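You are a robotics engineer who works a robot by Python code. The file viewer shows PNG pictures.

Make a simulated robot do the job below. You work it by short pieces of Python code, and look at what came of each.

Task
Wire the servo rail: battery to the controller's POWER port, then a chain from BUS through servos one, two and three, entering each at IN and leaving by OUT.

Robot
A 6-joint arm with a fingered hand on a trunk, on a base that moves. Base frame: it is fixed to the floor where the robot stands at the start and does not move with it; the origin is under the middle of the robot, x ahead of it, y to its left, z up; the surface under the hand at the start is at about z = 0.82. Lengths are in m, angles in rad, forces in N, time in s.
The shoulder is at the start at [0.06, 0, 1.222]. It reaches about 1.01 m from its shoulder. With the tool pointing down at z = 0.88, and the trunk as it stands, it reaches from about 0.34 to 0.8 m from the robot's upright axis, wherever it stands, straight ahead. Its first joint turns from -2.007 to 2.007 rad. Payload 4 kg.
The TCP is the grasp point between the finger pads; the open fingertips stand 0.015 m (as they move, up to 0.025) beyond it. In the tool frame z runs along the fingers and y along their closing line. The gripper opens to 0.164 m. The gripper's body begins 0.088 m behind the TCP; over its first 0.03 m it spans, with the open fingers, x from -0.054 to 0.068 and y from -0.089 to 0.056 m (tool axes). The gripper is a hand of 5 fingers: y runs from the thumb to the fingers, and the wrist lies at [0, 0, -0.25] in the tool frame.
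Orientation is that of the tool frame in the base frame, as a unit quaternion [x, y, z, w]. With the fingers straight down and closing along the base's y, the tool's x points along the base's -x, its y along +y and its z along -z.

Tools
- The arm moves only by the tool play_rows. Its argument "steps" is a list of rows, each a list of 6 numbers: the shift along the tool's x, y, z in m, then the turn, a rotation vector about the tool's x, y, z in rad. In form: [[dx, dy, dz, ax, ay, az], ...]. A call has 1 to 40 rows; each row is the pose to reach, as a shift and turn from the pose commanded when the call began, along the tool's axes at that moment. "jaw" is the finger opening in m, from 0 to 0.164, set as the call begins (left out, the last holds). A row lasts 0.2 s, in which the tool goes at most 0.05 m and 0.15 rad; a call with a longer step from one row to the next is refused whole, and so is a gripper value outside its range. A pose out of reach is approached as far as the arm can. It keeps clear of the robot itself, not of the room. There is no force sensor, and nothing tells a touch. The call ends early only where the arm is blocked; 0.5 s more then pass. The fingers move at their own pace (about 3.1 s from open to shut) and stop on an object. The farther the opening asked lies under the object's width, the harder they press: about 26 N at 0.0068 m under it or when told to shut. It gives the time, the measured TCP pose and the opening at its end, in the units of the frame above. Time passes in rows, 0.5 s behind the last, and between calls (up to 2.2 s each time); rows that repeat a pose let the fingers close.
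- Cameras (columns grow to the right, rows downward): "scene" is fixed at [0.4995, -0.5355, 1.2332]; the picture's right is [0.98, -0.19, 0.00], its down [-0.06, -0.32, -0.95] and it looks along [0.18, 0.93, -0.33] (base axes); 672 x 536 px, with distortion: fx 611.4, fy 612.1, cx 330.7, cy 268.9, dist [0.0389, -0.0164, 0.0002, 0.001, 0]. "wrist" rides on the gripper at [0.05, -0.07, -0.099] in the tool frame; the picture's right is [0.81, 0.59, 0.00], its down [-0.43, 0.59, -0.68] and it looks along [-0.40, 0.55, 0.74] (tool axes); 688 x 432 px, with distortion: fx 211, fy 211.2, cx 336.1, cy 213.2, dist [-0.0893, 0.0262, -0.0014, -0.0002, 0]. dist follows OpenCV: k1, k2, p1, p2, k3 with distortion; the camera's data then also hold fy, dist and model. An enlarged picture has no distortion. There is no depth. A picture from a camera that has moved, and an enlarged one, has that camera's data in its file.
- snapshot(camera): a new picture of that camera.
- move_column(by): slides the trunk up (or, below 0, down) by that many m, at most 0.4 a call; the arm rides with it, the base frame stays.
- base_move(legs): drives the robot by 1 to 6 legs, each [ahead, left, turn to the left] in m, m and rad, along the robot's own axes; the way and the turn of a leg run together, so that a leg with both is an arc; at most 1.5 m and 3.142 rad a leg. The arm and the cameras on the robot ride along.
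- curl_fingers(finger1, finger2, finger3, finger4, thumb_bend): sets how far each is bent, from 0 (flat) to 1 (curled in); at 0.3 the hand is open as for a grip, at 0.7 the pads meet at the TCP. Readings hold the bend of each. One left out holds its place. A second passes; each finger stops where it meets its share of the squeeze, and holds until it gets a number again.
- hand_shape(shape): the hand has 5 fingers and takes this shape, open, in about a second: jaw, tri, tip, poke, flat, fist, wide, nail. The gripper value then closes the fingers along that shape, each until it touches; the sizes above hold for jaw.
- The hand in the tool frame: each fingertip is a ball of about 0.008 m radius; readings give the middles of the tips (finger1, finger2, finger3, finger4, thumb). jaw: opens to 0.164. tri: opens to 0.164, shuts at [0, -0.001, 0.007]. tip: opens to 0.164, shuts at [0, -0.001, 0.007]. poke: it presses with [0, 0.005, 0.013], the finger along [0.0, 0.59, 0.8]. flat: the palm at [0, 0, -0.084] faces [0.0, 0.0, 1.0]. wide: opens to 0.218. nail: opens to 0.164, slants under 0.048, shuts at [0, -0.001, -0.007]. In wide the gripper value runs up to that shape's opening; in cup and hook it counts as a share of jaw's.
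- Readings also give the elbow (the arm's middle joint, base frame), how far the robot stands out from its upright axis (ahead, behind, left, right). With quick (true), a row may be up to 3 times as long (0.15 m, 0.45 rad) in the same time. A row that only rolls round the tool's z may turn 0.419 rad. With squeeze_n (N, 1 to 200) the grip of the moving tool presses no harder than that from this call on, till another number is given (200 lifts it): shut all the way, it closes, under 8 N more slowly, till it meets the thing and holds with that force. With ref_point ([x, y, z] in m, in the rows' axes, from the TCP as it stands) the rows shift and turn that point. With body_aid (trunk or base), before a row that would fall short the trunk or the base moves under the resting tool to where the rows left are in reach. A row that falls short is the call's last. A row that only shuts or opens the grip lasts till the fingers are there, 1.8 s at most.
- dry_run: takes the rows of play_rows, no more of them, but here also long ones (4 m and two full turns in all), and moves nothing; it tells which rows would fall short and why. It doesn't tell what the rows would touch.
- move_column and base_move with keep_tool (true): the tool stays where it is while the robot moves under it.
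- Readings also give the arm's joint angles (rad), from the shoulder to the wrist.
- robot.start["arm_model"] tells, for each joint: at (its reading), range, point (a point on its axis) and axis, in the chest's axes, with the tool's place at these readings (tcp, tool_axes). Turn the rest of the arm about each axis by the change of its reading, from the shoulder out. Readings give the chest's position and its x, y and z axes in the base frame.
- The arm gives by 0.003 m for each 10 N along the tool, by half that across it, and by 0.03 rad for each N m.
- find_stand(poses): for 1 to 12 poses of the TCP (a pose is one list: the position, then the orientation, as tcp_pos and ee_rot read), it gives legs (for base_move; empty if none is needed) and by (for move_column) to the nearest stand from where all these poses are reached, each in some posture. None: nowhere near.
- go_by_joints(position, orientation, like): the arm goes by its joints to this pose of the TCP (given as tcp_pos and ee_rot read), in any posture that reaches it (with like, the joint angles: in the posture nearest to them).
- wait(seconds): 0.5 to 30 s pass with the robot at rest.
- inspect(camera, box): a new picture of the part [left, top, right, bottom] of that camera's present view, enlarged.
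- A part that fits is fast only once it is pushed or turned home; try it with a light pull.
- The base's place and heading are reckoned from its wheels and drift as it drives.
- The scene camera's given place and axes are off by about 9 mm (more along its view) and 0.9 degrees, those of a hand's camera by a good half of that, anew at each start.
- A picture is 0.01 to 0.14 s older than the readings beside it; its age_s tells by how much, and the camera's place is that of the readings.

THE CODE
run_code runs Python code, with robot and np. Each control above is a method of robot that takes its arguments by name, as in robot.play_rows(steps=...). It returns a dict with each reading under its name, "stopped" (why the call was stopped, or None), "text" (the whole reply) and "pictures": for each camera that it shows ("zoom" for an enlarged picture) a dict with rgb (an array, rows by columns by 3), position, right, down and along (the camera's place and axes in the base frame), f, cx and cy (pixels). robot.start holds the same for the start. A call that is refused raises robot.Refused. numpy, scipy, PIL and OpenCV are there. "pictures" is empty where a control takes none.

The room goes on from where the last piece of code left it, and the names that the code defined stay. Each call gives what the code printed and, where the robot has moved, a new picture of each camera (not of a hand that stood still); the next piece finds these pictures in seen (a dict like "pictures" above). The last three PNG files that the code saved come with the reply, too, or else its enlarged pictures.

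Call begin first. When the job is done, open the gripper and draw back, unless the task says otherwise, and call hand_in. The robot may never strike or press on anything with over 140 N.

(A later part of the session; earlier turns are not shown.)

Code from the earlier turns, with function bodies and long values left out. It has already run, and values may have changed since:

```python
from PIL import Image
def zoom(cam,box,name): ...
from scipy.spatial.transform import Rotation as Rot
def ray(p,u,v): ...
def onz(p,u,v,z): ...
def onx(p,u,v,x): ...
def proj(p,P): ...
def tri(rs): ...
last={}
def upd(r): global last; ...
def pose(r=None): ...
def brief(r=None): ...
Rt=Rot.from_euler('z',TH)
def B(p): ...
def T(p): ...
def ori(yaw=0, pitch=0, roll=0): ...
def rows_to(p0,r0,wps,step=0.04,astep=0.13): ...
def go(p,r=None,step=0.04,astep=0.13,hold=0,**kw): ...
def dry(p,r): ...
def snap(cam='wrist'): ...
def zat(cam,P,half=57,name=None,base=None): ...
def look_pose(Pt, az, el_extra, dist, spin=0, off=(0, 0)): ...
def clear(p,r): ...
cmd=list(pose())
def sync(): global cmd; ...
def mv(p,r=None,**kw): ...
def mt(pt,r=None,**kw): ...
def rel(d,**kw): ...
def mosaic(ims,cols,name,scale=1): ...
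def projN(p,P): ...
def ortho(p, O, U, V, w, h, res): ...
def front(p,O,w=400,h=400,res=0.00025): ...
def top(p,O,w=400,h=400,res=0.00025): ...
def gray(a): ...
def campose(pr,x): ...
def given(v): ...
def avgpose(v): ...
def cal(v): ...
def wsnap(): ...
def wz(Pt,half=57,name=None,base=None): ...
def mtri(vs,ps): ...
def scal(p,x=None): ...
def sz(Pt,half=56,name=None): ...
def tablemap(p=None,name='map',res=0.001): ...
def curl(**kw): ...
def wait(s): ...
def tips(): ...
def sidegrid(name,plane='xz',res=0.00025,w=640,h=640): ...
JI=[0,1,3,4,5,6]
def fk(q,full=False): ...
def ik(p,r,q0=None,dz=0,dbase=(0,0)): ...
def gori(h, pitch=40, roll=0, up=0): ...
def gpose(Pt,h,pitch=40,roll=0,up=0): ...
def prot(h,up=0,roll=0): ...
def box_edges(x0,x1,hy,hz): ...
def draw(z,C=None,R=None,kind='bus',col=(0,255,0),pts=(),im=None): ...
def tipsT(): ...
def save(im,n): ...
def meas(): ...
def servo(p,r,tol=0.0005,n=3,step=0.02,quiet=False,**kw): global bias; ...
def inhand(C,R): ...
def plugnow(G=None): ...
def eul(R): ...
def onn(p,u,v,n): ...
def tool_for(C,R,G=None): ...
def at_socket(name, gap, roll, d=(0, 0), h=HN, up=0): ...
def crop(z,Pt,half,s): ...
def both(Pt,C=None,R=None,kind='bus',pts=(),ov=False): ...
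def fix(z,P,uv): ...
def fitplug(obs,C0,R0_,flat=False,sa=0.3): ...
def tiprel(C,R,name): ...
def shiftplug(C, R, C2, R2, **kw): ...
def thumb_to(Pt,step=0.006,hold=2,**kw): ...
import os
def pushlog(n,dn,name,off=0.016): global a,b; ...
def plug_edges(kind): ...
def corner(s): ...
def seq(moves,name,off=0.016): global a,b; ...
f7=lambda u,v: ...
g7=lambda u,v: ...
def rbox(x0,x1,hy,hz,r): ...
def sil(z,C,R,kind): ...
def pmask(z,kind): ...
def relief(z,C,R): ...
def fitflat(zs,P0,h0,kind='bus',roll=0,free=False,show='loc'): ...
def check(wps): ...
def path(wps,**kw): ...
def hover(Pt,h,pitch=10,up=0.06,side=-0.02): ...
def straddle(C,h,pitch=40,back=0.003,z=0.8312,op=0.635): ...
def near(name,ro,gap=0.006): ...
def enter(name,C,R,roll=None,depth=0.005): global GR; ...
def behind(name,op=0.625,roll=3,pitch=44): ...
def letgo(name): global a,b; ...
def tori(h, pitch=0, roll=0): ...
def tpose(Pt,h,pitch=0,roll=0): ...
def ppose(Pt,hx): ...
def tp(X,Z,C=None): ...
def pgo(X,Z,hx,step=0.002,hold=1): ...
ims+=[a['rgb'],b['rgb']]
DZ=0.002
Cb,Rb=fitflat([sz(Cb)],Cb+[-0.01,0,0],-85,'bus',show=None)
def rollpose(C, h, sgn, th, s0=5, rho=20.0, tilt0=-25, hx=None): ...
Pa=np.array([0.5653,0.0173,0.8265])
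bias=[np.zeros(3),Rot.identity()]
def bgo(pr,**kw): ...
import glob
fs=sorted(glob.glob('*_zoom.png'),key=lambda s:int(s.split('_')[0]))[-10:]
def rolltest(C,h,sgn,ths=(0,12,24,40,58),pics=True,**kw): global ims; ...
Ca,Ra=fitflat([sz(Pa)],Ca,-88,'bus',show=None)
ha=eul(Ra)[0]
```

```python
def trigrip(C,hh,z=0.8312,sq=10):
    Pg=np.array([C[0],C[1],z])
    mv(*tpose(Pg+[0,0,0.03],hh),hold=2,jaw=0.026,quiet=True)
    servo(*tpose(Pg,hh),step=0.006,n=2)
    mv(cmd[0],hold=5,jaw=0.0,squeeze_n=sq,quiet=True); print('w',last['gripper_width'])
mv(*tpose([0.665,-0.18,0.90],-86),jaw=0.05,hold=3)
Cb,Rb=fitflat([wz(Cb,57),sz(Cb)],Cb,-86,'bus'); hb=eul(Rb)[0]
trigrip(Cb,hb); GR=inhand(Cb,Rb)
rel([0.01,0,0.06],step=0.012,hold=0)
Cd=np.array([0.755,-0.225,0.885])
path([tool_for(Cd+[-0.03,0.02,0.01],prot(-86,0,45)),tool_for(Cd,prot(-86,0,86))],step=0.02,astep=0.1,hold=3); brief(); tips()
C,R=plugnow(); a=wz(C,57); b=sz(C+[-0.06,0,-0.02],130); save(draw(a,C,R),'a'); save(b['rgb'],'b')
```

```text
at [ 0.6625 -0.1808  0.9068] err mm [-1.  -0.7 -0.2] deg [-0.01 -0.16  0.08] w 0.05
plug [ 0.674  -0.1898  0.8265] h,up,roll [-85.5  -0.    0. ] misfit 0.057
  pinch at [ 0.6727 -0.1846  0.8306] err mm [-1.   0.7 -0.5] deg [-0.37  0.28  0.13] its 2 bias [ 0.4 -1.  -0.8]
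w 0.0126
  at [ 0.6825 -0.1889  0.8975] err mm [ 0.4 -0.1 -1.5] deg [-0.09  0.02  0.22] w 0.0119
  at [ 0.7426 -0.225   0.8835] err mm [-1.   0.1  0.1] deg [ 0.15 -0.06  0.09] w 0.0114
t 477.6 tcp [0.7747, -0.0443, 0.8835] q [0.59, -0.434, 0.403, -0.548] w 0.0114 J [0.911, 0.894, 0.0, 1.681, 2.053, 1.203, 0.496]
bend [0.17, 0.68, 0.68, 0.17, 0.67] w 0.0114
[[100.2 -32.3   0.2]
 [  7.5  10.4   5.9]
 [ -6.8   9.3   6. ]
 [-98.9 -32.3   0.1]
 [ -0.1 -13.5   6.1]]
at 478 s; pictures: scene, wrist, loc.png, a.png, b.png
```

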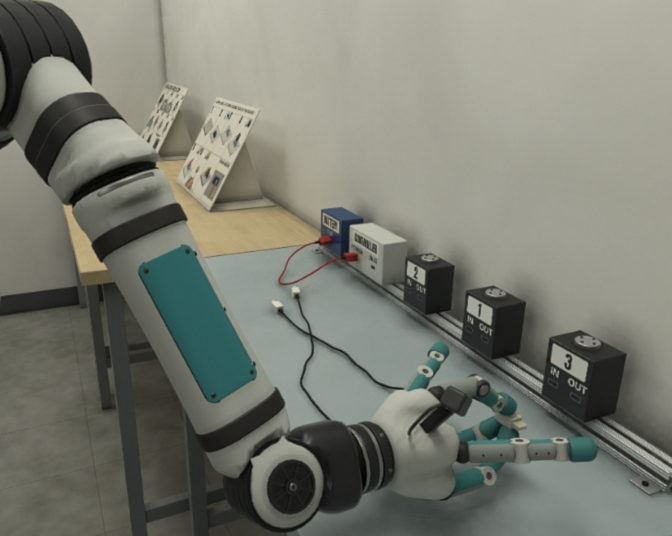

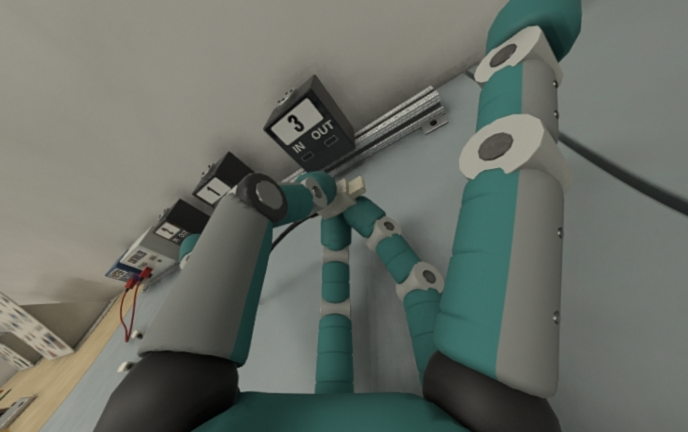

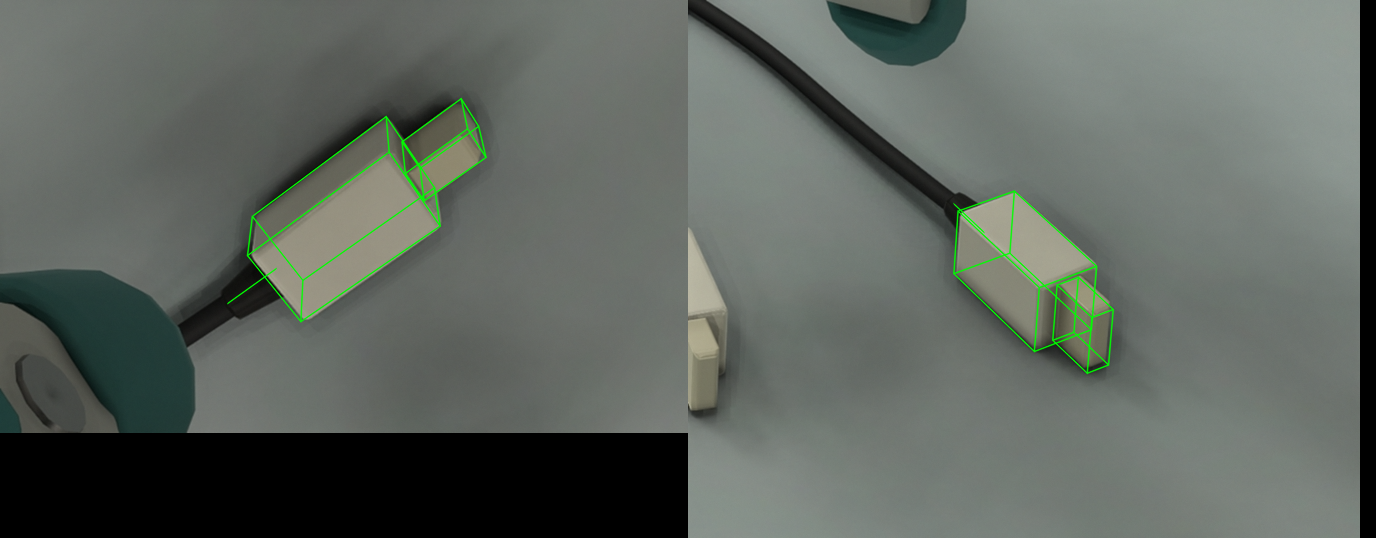

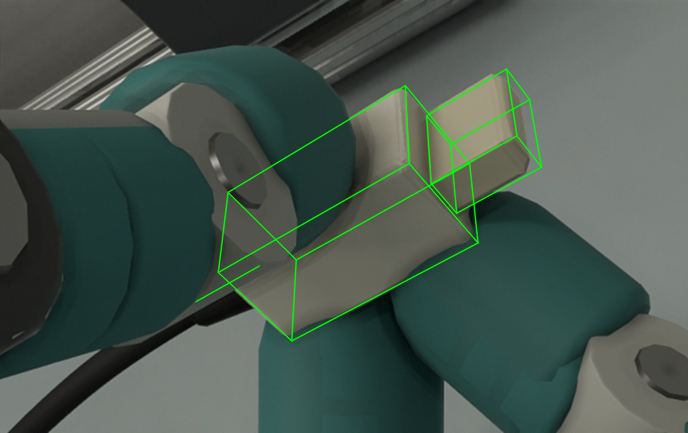

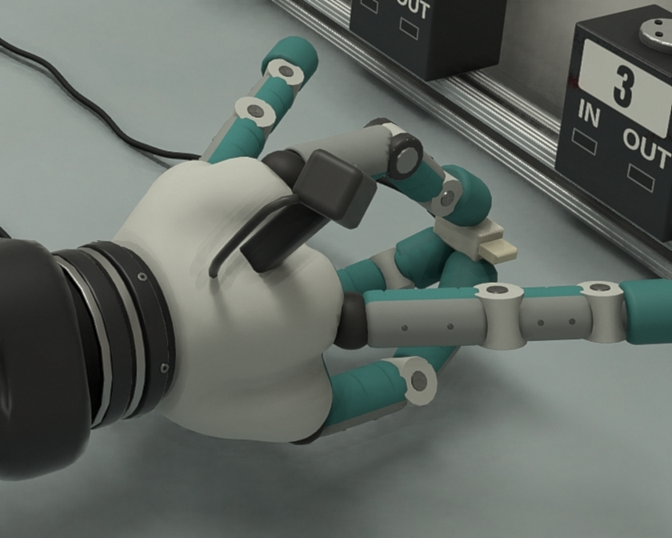

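```python
def slip(hv,dist=0.075,jaw=0.0155):
    global cmd
    p0,r0=cmd; d=B(hv)*dist; check([(p0+d,r0)])
    row=[*map(float,r0.inv().apply(d)),0,0,0]
    res=upd(robot.play_rows(steps=[row,row,row],jaw=jaw,quick=True,squeeze_n=200)); cmd=[p0+d,r0]; brief()
mv(*tool_for(Cd+[0,0,-0.007],prot(-86,0,88)),hold=2)
slip(prot(-86).apply([1,0,0]))
rel([0,0,0.05],step=0.02,hold=0)
mv(*tpose([0.72,-0.19,0.92],-86),jaw=0.06,hold=3,astep=0.12)
tablemap(); b=sz([0.755,-0.22,0.826],90); save(b['rgb'],'b')
```

```text
at [ 0.7434 -0.2275  0.8759] err mm [-0.4 -2.4 -0.1] deg [0.08 0.08 0.19] w 0.0119
t 479.3 tcp [0.7979, -0.115, 0.8759] q [0.582, -0.427, 0.41, -0.558] w 0.0148 J [0.977, 1.045, 0.0, 1.408, 1.967, 1.211, 0.627]
  at [ 0.7462 -0.2995  0.924 ] err mm [-2.7  0.4 -2. ] deg [0.08 0.08 0.19] w 0.0162
  at [ 0.72   -0.1915  0.9254] err mm [ 1.5 -1.4 -1.6] deg [-0.1  -0.24 -0.01] w 0.0589
at 484 s; pictures: scene, wrist, map.png, b.png
```

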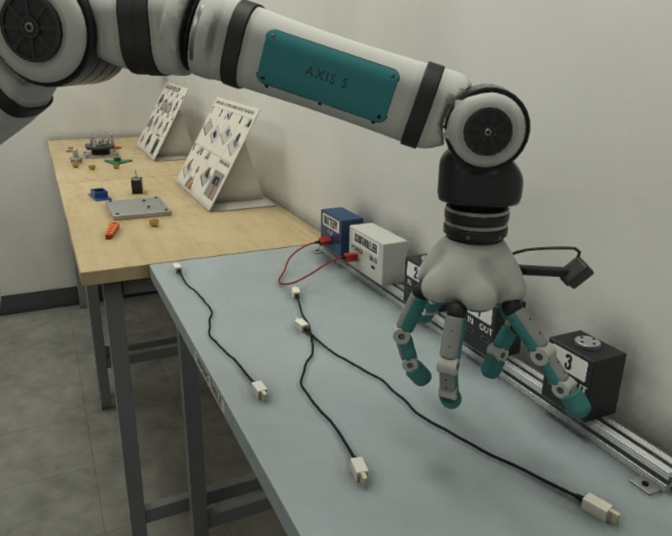

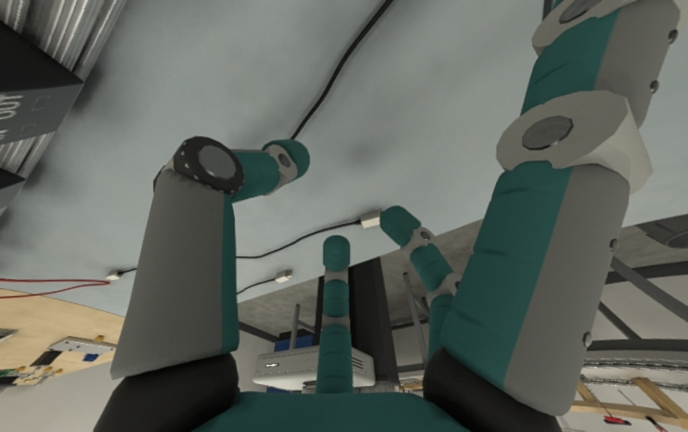

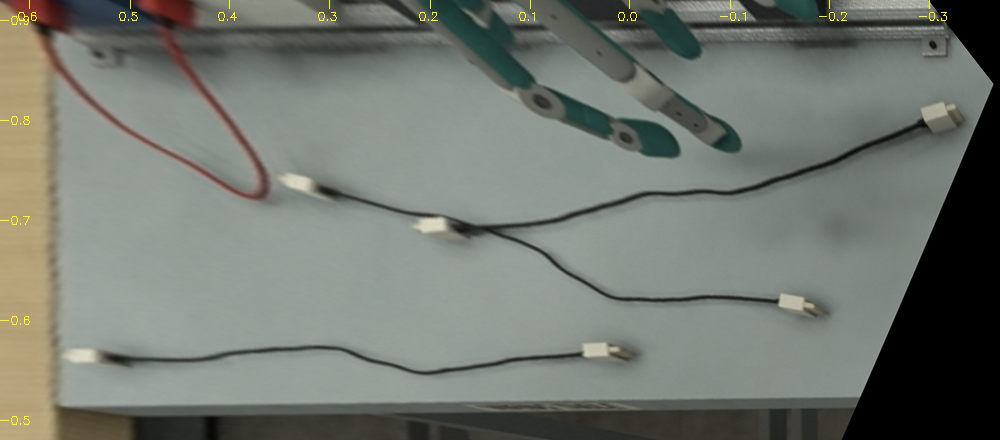

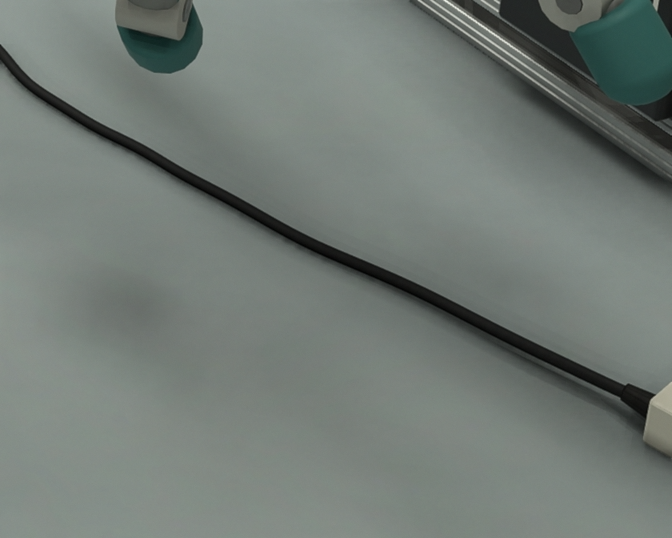

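```python
z1=sz([0.80,-0.31,0.826]); z2=sz([0.69,0.19,0.826])
Cb,Rb=fitflat([z1],[0.80,-0.31,0.826],-70,'bus',roll=90,show=None)
mosaic([draw(z1,Cb,Rb),z2['rgb']],2,'m')
```

```text
plug [ 0.7986 -0.3122  0.826 ] h,up,roll [-74.1  -0.   90. ] misfit 0.089
at 484 s; pictures: m.png
```

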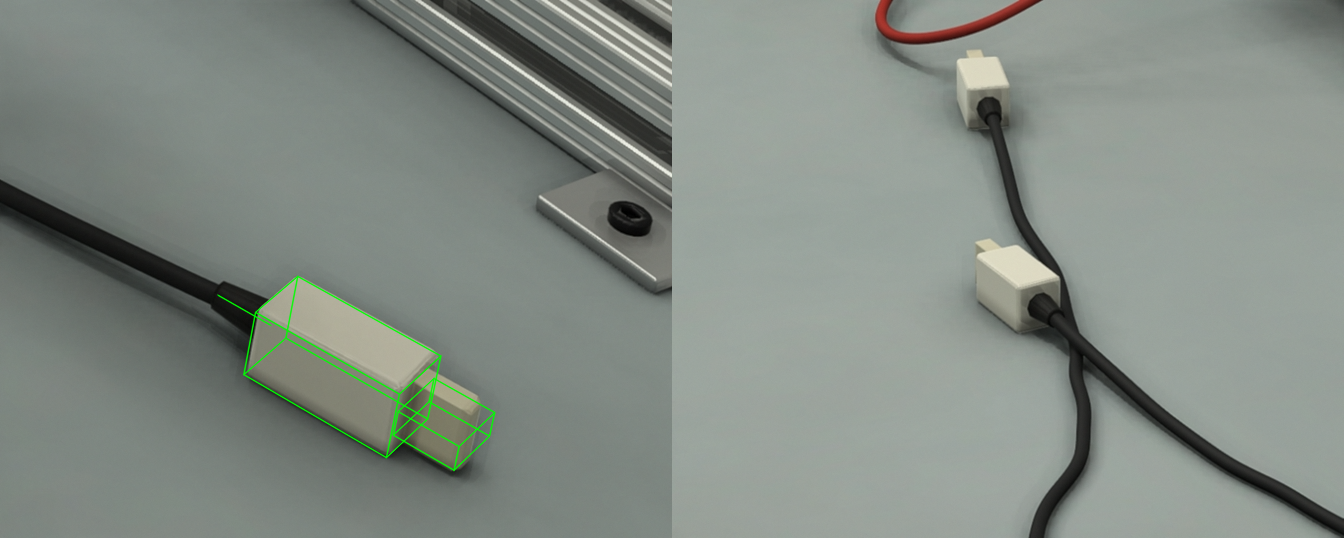

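```python
mv(*tpose([0.60,0.05,0.92],0),hold=0)
r=upd(robot.hand_shape(shape='poke')); wait(1)
mv(*ppose([0.575,0.06,0.90],0),hold=3)
Ca,Ra=fitflat([sz(Ca)],Ca,-88,'bus',show=None); ha=eul(Ra)[0]
def cordat(zs,C,h,back,z=0.8217):
    # lateral position of the black cord 'back' behind the plug's middle, per picture
    out=[]
    for zz in zs:
        ax=prot(h).apply([1,0,0]); lf=prot(h).apply([0,1,0]); O=C-ax*back; O[2]=z
        im=gray(ortho(zz,O,lf,ax,200,24,0.0002)); pr=im.mean(0); 
        pr=np.where(pr<1,255,pr); k=np.convolve(pr,np.ones(17)/17,'same'); k[:9]=k[-9:]=255; i=k.argmin()
        sel=np.arange(max(i-16,0),min(i+17,200)); wgt=np.clip((np.median(pr)+k[i])/2-pr[sel],0,None)
        out.append(((sel*wgt).sum()/wgt.sum()-100)*0.0002)
    return O,lf,np.array(out)
Pk=Ca-prot(ha).apply([0.06,0,0])
zs=[wz(Pk,80),sz(Pk,70)]
for z in (0.8215,0.823,0.8245):
    O,lf,off=cordat(zs,Ca,ha,0.06,z); print(z,O,off*1000)
mosaic([draw(z_,pts=[O+lf*off[0]]) for z_ in zs],2,'m')
```

```text
at [0.5993 0.0476 0.9255] err mm [-0.7 -0.9 -1.5] deg [ 0.21 -0.14  0.32] w 0.0589
  at [0.5737 0.0605 0.9058] err mm [-1.3  0.5 -1.7] deg [ 0.21 -0.14  0.32] w 0.0001
plug [0.5657 0.0173 0.8265] h,up,roll [-87.9  -0.    0. ] misfit 0.05
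0.8215 [0.5635 0.0772 0.8215] [0.0945 0.794 ]
0.823 [0.5635 0.0772 0.823 ] [ 0.5985 -0.0816]
0.8245 [0.5635 0.0772 0.8245] [ 1.1355 -0.9508]
at 491 s; pictures: scene, wrist, m.png
```

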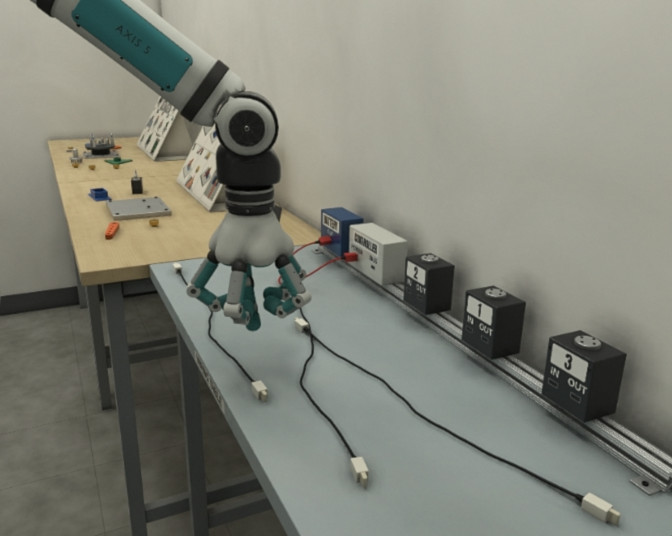

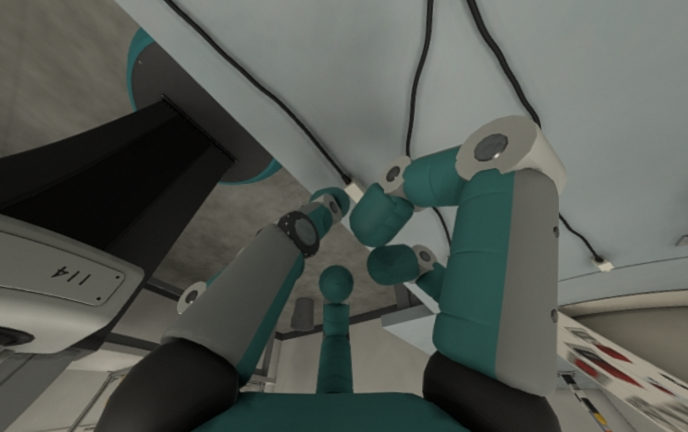

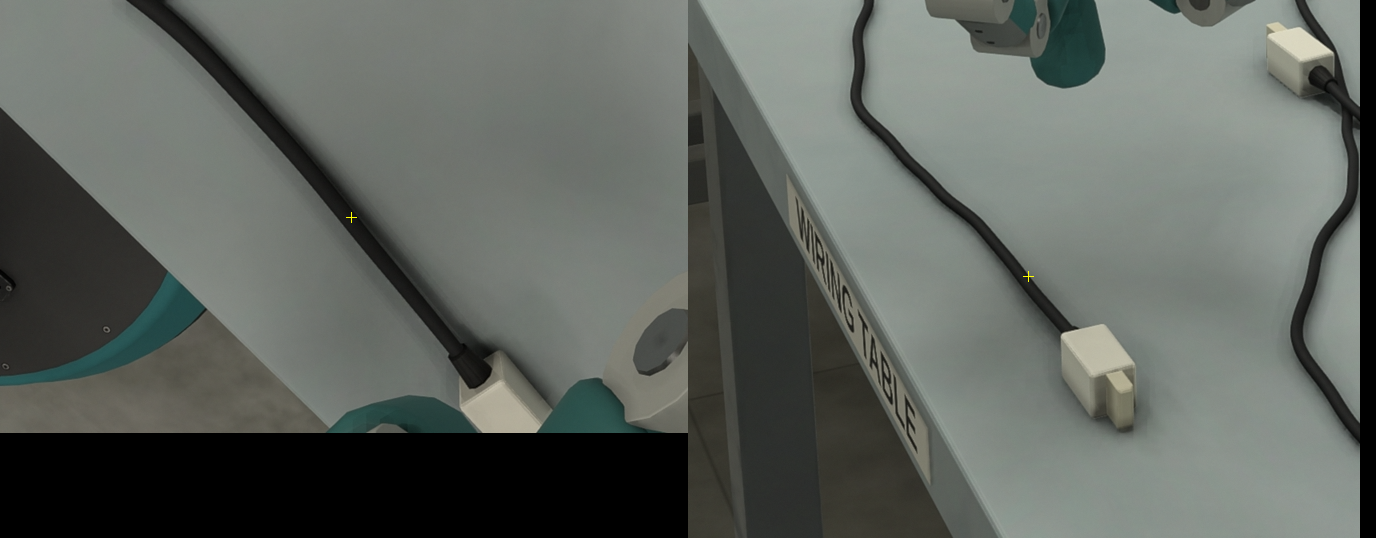

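```python
Pk=O+lf*0.0003
def kp(x,z): return ppose([*(Pk+lf*x/1000)[:2],0.8197+DZ+z/1000],ha+90)
mv(*kp(-4.5,25),hold=0,quiet=True)
servo(*kp(-2.5,16),step=0.005)
ims=[]
for x in (-2.5,0,2.5,5,7.5,10,12.5,15):
    bgo(kp(x,9.7),step=0.0015,hold=1)
    pm,rm=meas(); P=T(pm+rm.apply(last['fingertips'][4])); print(x,'tip',round((P-Pk)@lf*1000,1),round((P[2]-0.8217)*1000,1))
    ims.append(sz((Pk+Ca)/2+[0.003,0,0.004])['rgb'][100:440,170:510])
mosaic(ims,4,'m',1)
```

```text
pinch at [0.5574 0.0787 0.8381] err mm [ 0.6  0.2 -0.1] deg [ 0.04  0.08 -0.02] its 3 bias [-0.7 -0.  -0.3]
-2.5 tip -2.0 10.2
0 tip -0.1 11.1
2.5 tip 3.4 10.6
5 tip 6.7 9.8
7.5 tip 8.9 10.5
10 tip 12.3 9.7
12.5 tip 13.4 10.6
15 tip 15.9 9.1
at 501 s; pictures: scene, wrist, m.png
```

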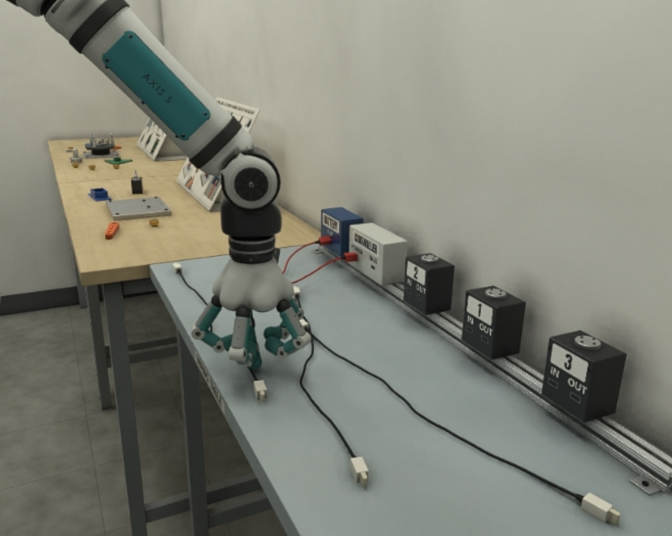

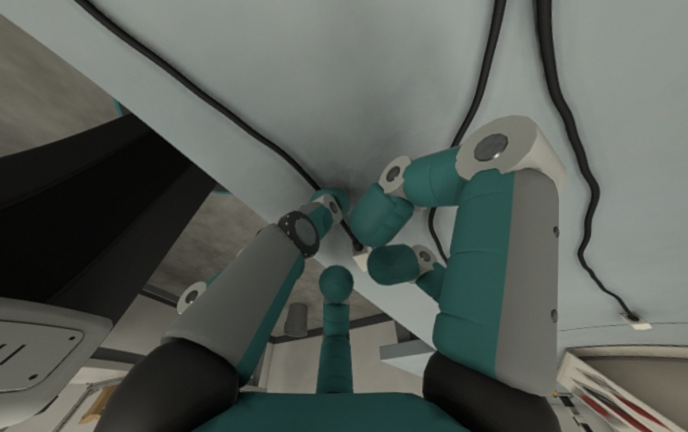

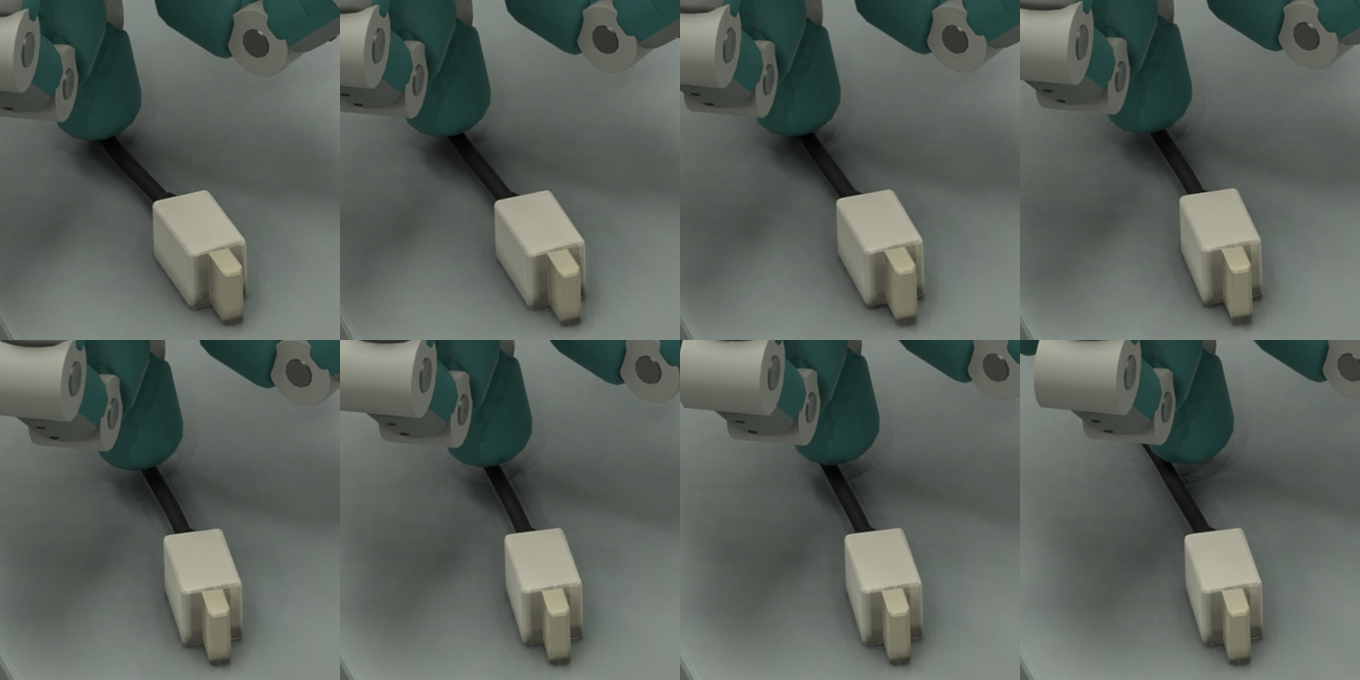

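```python
rel([0,0,0.09],step=0.02,hold=0)
r=upd(robot.hand_shape(shape='jaw')); wait(1)
curl(finger1=0,finger2=0,finger3=0,finger4=0,thumb_bend=0); wait(1.5); tips()
TF=np.array(last['fingertips'][4])
def fpose(Pt,h,tilt=12):
    # flat thumb points along heading h
    r=ori(yaw=h+90,roll=tilt); return B(Pt)-r.apply(TF),r
mv(*fpose(Ca+[0,0,0.05],-92),hold=3); brief(); print(tipsT())
Ca,Ra=fitflat([sz(Ca)],Ca,-94,'bus',show=None); ha=eul(Ra)[0]
def fp(C,h,sgn,X,Z,hf=None,al=0.0):
    P=C+prot(h).apply([al,sgn*(0.00625+X/1000),0]); P[2]=0.8197+DZ+Z/1000; return fpose(P,h if hf is None else hf)
servo(*fp(Ca,ha,1,-4.5,25),step=0.006)
b=sz(Ca+[0,0,0.01]); save(draw(b,Ca,Ra,pts=[tipsT()[4]]),'b')
```

```text
at [0.5806 0.0766 0.9284] err mm [ 1.2 -1.2 -0.8] deg [ 0.13 -0.06 -0.04] w 0.0001
bend [0.05, 0.0, 0.03, 0.01, 0.0] w 0.1234
[[ 110.5  -35.8   -9.8]
 [  69.4   94.8  -10.9]
 [ -68.6   95.2  -10.1]
 [-112.7  -35.9  -10.5]
 [   0.2 -119.   -13.2]]
  at [0.5694 0.1367 0.8872] err mm [-0.6  0.4 -1.1] deg [-0.11  0.08 -0.15] w 0.1234
t 512.2 tcp [0.5214, 0.2666, 0.8872] q [-0.099, 0.99, 0.103, -0.011] w 0.1234 J [0.258, 0.169, 0.0, 2.135, 0.262, 0.902, -1.962]
[[0.4576 0.1038 0.8896]
 [0.5035 0.2298 0.9175]
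 [0.6414 0.2252 0.9166]
 [0.6806 0.0952 0.8899]
 [0.5647 0.0177 0.8756]]
plug [0.5668 0.0176 0.8265] h,up,roll [-98.  -0.   0.] misfit 0.049
  pinch at [0.5897 0.1344 0.8507] err mm [-0.  -0.3 -0.7] deg [ 0.18  0.07 -0.13] its 3 bias [-0.4  0.7  0.7]
at 515 s; pictures: scene, wrist, b.png
```

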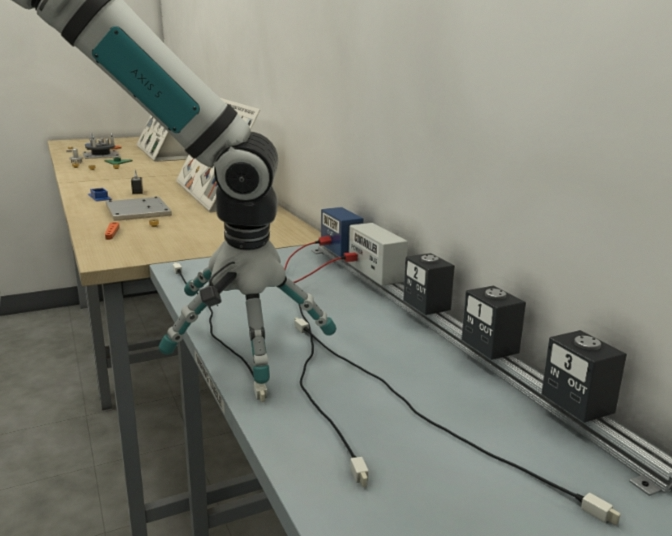

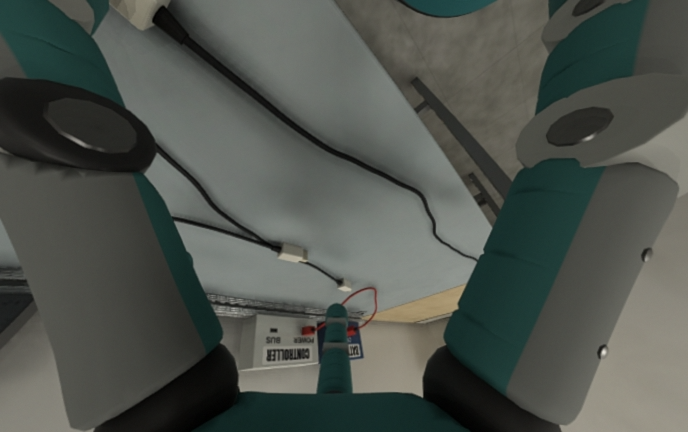

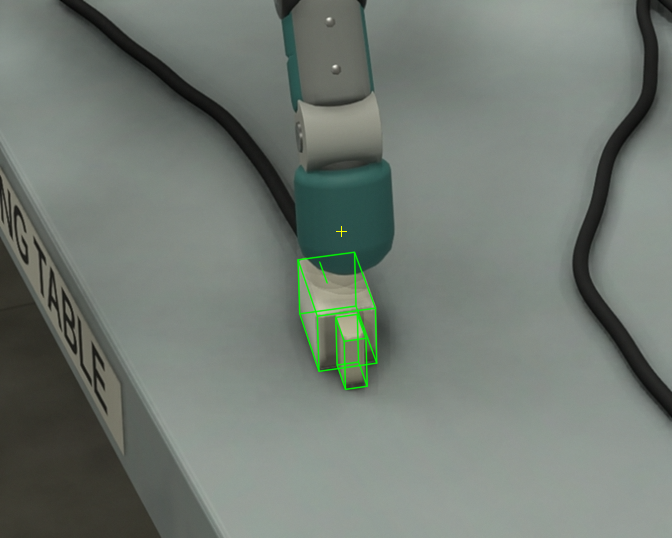

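```python
def drag(C,h,sgn,steps,hf=None,pics=True):
    global ims
    ims=[]; dv=prot(h).apply([0,sgn,0])
    for X,Z in steps:
        bgo(fp(C,h,sgn,X,Z,hf),step=0.0015,hold=1)
        pm,rm=meas(); P=T(pm+rm.apply(last['fingertips'][4])); print((X,Z),'tip',round((P-C)@dv*1000-6.25,1),round((P[2]-0.8217)*1000,1),np.array(last['fingertips'][4])*1000)
        if pics: ims.append(sz(C+dv*0.006+[0,0,0.006])['rgb'][130:410,200:470])
    if pics: mosaic(ims,5,'m',1)
drag(Ca,ha,1,[(-5,19.5),(-2.5,20),(0,20.3),(2.5,20.5),(5,20.5),(7.5,20.3),(10,19.8),(12.5,19),(15,17.5),(17.5,16)])
```

```text
(-5, 19.5) tip -3.5 18.2 [  -0.3 -116.8  -11.1]
(-2.5, 20) tip -3.4 18.8 [  -0.4 -114.9  -10.3]
(0, 20.3) tip 0.1 20.4 [  -0.4 -114.9  -10.3]
(2.5, 20.5) tip 3.3 19.2 [  -0.4 -114.9  -10.3]
(5, 20.5) tip 6.2 18.6 [  -0.4 -114.9  -10.3]
(7.5, 20.3) tip 7.9 18.4 [  -0.4 -114.9  -10.3]
(10, 19.8) tip 11.0 17.7 [  -0.4 -114.9  -10.3]
(12.5, 19) tip 12.6 16.1 [  -0.2 -117.1  -11.5]
(15, 17.5) tip 15.4 16.1 [   0.2 -117.6  -13.3]
(17.5, 16) tip 16.8 15.1 [   0.2 -117.6  -13.3]
at 525 s; pictures: scene, wrist, m.png
```

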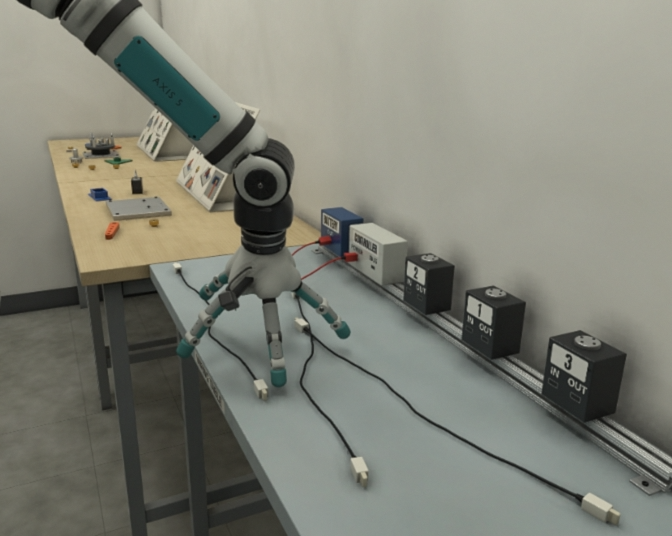

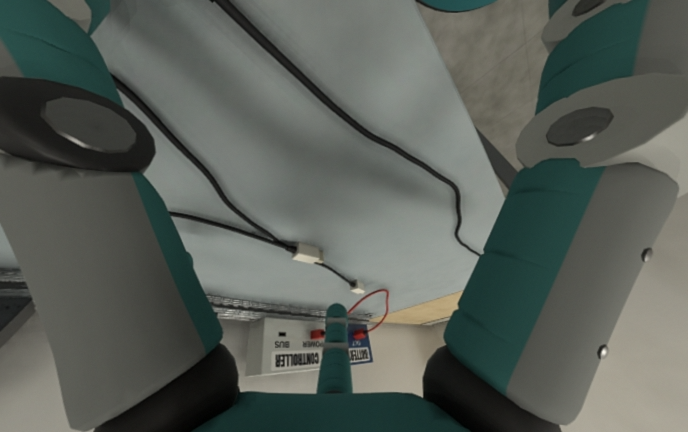

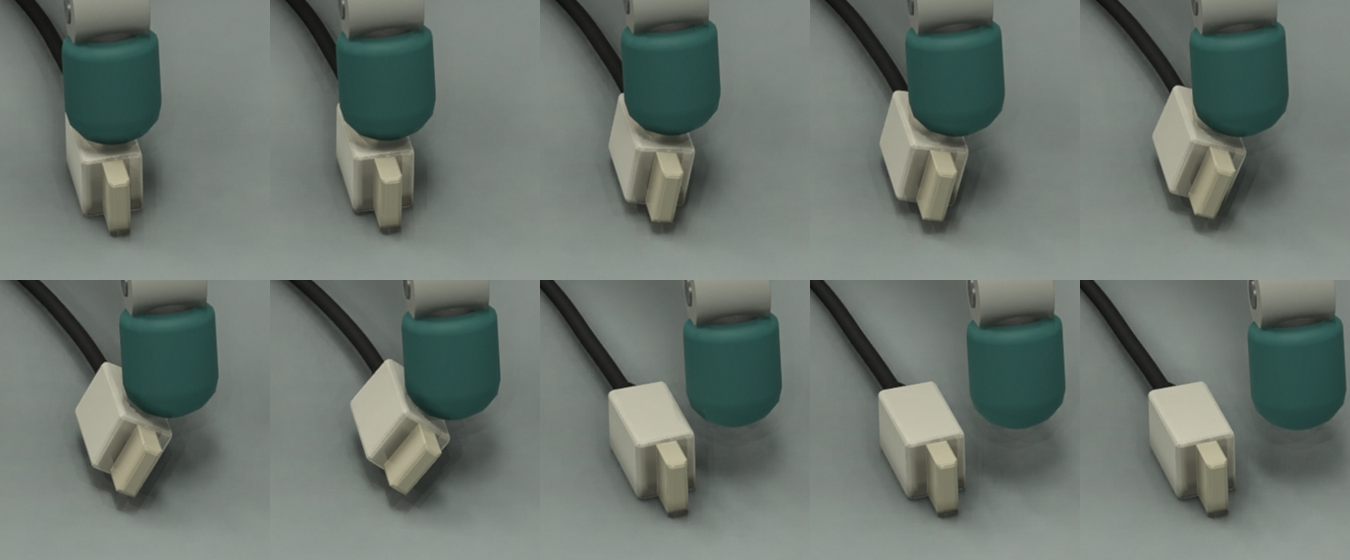

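```python
def stroke(C,h,sgn,hf=None,prof=((-3,17.5),(1,17.5),(5,16.5),(9,14.5),(12.5,12),(15.5,10),(20,9.5),(25,11)),x0=-6.5,step=0.0035):
    mv(*fp(C,h,sgn,x0,45,hf),hold=0,quiet=True)
    servo(*fp(C,h,sgn,x0,25,hf),step=0.008,n=3)
    wp=[fp(C,h,sgn,x0,17,hf)]*1+[fp(C,h,sgn,X,Z,hf) for X,Z in prof]
    bgo(wp[0],step=0.004,hold=0)
    path([(p-bias[0],bias[1].inv()*r) for p,r in wp[1:]],step=step+0.002,hold=0,quiet=True,chk=False)
    rel([0,0,0.04],step=0.015,hold=2,quiet=True)
rel([0,0,0.03],step=0.015,hold=1)
Ca,Ra=fitflat([sz(Ca)],Ca,-94,'bus',show=None); ha=eul(Ra)[0]
stroke(Ca,ha,1)
save(sz(Ca+[0.006,0,0])['rgb'],'b')
```

```text
at [0.6065 0.1315 0.8788] err mm [-0.9 -0.1 -0. ] deg [ 0.19 -0.06 -0.23] w 0.1233
plug [0.5684 0.0198 0.8265] h,up,roll [-93.1  -0.    0. ] misfit 0.045
  pinch at [0.5807 0.1388 0.8518] err mm [1.4 0.3 0.4] deg [ 0.03 -0.18 -0.08] its 3 bias [-1.2  0.1 -0.6]
at 533 s; pictures: scene, wrist, b.png
```

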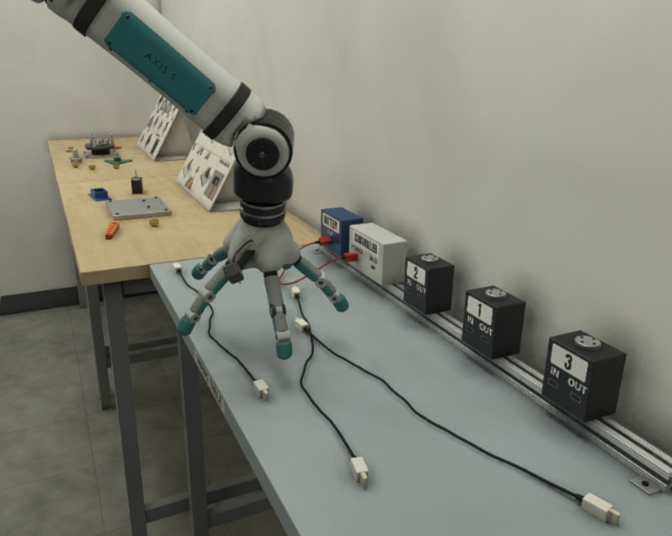

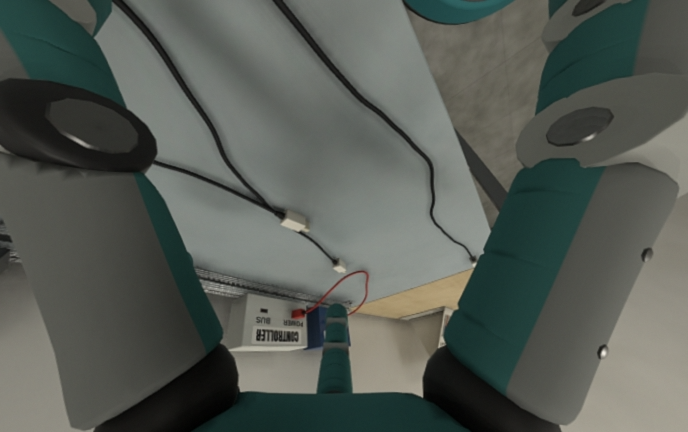

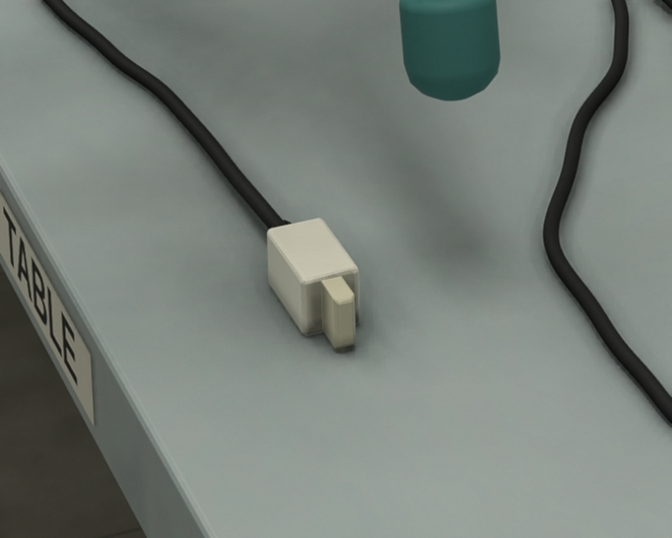

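```python
Ca,Ra=fitflat([sz(Ca)],Ca,-94,'bus',show=None); ha=eul(Ra)[0]
mv(*fp(Ca,ha,1,-7,45),hold=0,quiet=True)
servo(*fp(Ca,ha,1,-7,25),step=0.008,n=3)
drag(Ca,ha,1,[(-7,17),(-3,17.5),(1,17.5),(5,16.5),(8,15.3),(10.5,13.7),(12.5,12),(15,10.3),(18,9.5),(23,10)])
```

```text
plug [0.5684 0.019  0.8265] h,up,roll [-89.3  -0.    0. ] misfit 0.041
  pinch at [0.5707 0.1384 0.8505] err mm [-0.3  0.2 -0.9] deg [-0.06 -0.01  0.29] its 3 bias [-0.5  0.  -0.1]
(-7, 17) tip -5.6 18.4 [   0.1 -116.7  -11.3]
(-3, 17.5) tip -3.5 18.1 [  -0.1 -116.   -10.6]
(1, 17.5) tip 0.9 17.5 [   0.8 -115.9   -9.9]
(5, 16.5) tip 6.2 18.8 [   0.1 -117.4  -11.2]
(8, 15.3) tip 10.0 18.2 [   0.1 -117.4  -11.2]
(10.5, 13.7) tip 14.8 17.2 [   0.1 -116.8  -11.6]
(12.5, 12) tip 14.1 10.8 [  -0.2 -115.7  -10.9]
(15, 10.3) tip 15.0 9.5 [   0.2 -119.   -13.7]
(18, 9.5) tip 18.1 8.8 [   0.2 -119.   -13.7]
(23, 10) tip 24.6 9.5 [   0.2 -119.   -13.7]
at 547 s; pictures: scene, wrist, m.png
```

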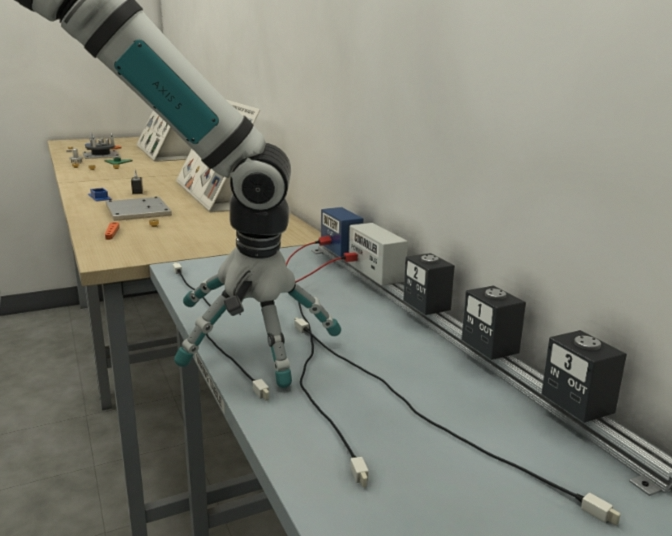

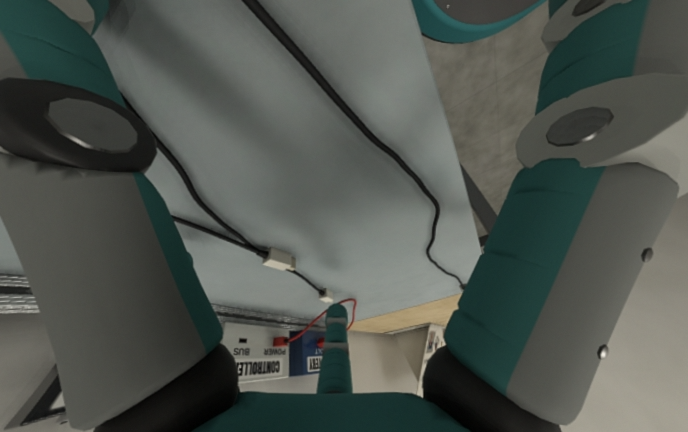

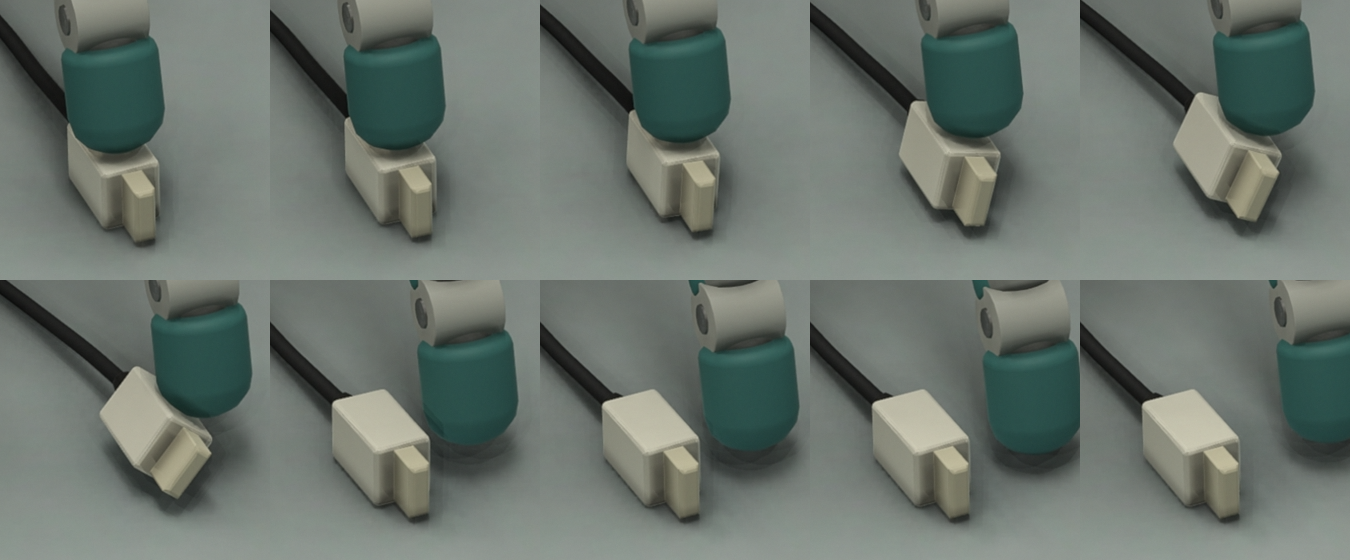

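```python
rel([0,0,0.06],step=0.02,hold=0)
curl(finger4=1.0); wait(4); curl(finger1=1.0); wait(4); tips()
def rp(C,h,sgn,th,s0=4.5,rho=16.0,lean0=-32,k=1.0,hf=None,tilt=18,out=0):
    dv=prot(h).apply([0,sgn,0]); piv=C+dv*0.00625; piv[2]=0.8197+DZ
    ax=np.cross([0,0,1],dv)
    P=piv+Rot.from_rotvec(ax*np.radians(th)).apply(-dv*s0/1000+np.array([0,0,rho/1000]))+dv*out/1000
    r=Rt*Rot.from_rotvec(ax*np.radians(k*th+lean0))*Rt.inv()*ori(yaw=(h if hf is None else hf)+90,roll=tilt)
    return B(P)-r.apply(TF),r
def roll2(C,h,sgn,ths=(0,10,20,30,40,48,56,65),pics=True,**kw):
    global ims
    K=lambda **o:{**kw,**o}
    print(np.round(check([rp(C,h,sgn,0,**K(rho=45)),rp(C,h,sgn,0,**kw),rp(C,h,sgn,30,**kw),rp(C,h,sgn,ths[-1],**kw),rp(C,h,sgn,ths[-1],**K(out=14))]),2))
    mv(*rp(C,h,sgn,0,**K(rho=45)),hold=0,astep=0.08,quiet=True)
    servo(*rp(C,h,sgn,0,**K(rho=24)),step=0.008); brief()
    ims=[]; dv=prot(h).apply([0,sgn,0]); t0=0
    shot=lambda: ims.append(sz(C+dv*0.006+[0,0,0.006])['rgb'][130:410,200:470])
    for th in ths:
        wp=[rp(C,h,sgn,x,**kw) for x in np.linspace(t0,th,max(2,int((th-t0)/4)+1))[1:]]; t0=th
        path([(p-bias[0],bias[1].inv()*r) for p,r in wp],step=0.01,astep=0.09,hold=1 if pics else 0,quiet=True,chk=False)
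        if pics: shot()
    for o in (6,14):
        bgo(rp(C,h,sgn,ths[-1],**K(out=o)),step=0.003,hold=0)
        if pics: shot()
    p,r=rp(C,h,sgn,0,**K(rho=60,lean0=0,out=25)); mv(p,r,step=0.02,astep=0.1,hold=1,quiet=True)
    if pics: mosaic(ims,5,'m',1)
Ca,Ra=fitflat([sz(Ca)],Ca,-90,'bus',show=None); ha=eul(Ra)[0]
roll2(Ca,ha,1)
```

```text
at [0.5971 0.1392 0.9012] err mm [ 0.2  0.7 -2.4] deg [-0.03  0.23  0.17] w 0.1235
bend [0.9, 0.0, 0.02, 1.0, 0.0] w 0.1105
[[ -14.7    5.2  -27.2]
 [  69.4   94.8  -10.9]
 [ -68.6   95.2  -10.1]
 [  20.2    6.8  -52.1]
 [   0.2 -119.   -13.7]]
plug [0.5684 0.0205 0.8265] h,up,roll [-85.1  -0.    0. ] misfit 0.041
Traceback (most recent call last):
  File "code90", line 28, in <module>
    roll2(Ca,ha,1)
    ~~~~~^^^^^^^^^
  File "code90", line 13, in roll2
    print(np.round(check([rp(C,h,sgn,0,**K(rho=45)),rp(C,h,sgn,0,**kw),rp(C,h,sgn,30,**kw),rp(C,h,sgn,ths[-1],**kw),rp(C,h,sgn,ths[-1],**K(out=14))]),2))
                   ~~~~~^^^^^^^^^^^^^^^^^^^^^^^^^^^^^^^^^^^^^^^^^^^^^^^^^^^^^^^^^^^^^^^^^^^^^^^^^^^^^^^^^^^^^^^^^^^^^^^^^^^^^^^^^^^^^^^^^^^^^^^^^^^^^
  File "code56", line 7, in check
    if e>0.002 or bad.any(): raise RuntimeError('limit %s %.4f'%(np.round(q,2),e))
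                             ^^^^^^^^^^^^^^^^^^^^^^^^^^^^^^^^^^^^^^^^^^^^^^^^^^^^^
RuntimeError: limit [ 0.48 -0.02  0.    2.51  1.08  0.64 -3.12] 0.0000
at 559 s; pictures: scene, wrist, 1049_zoom.png
```

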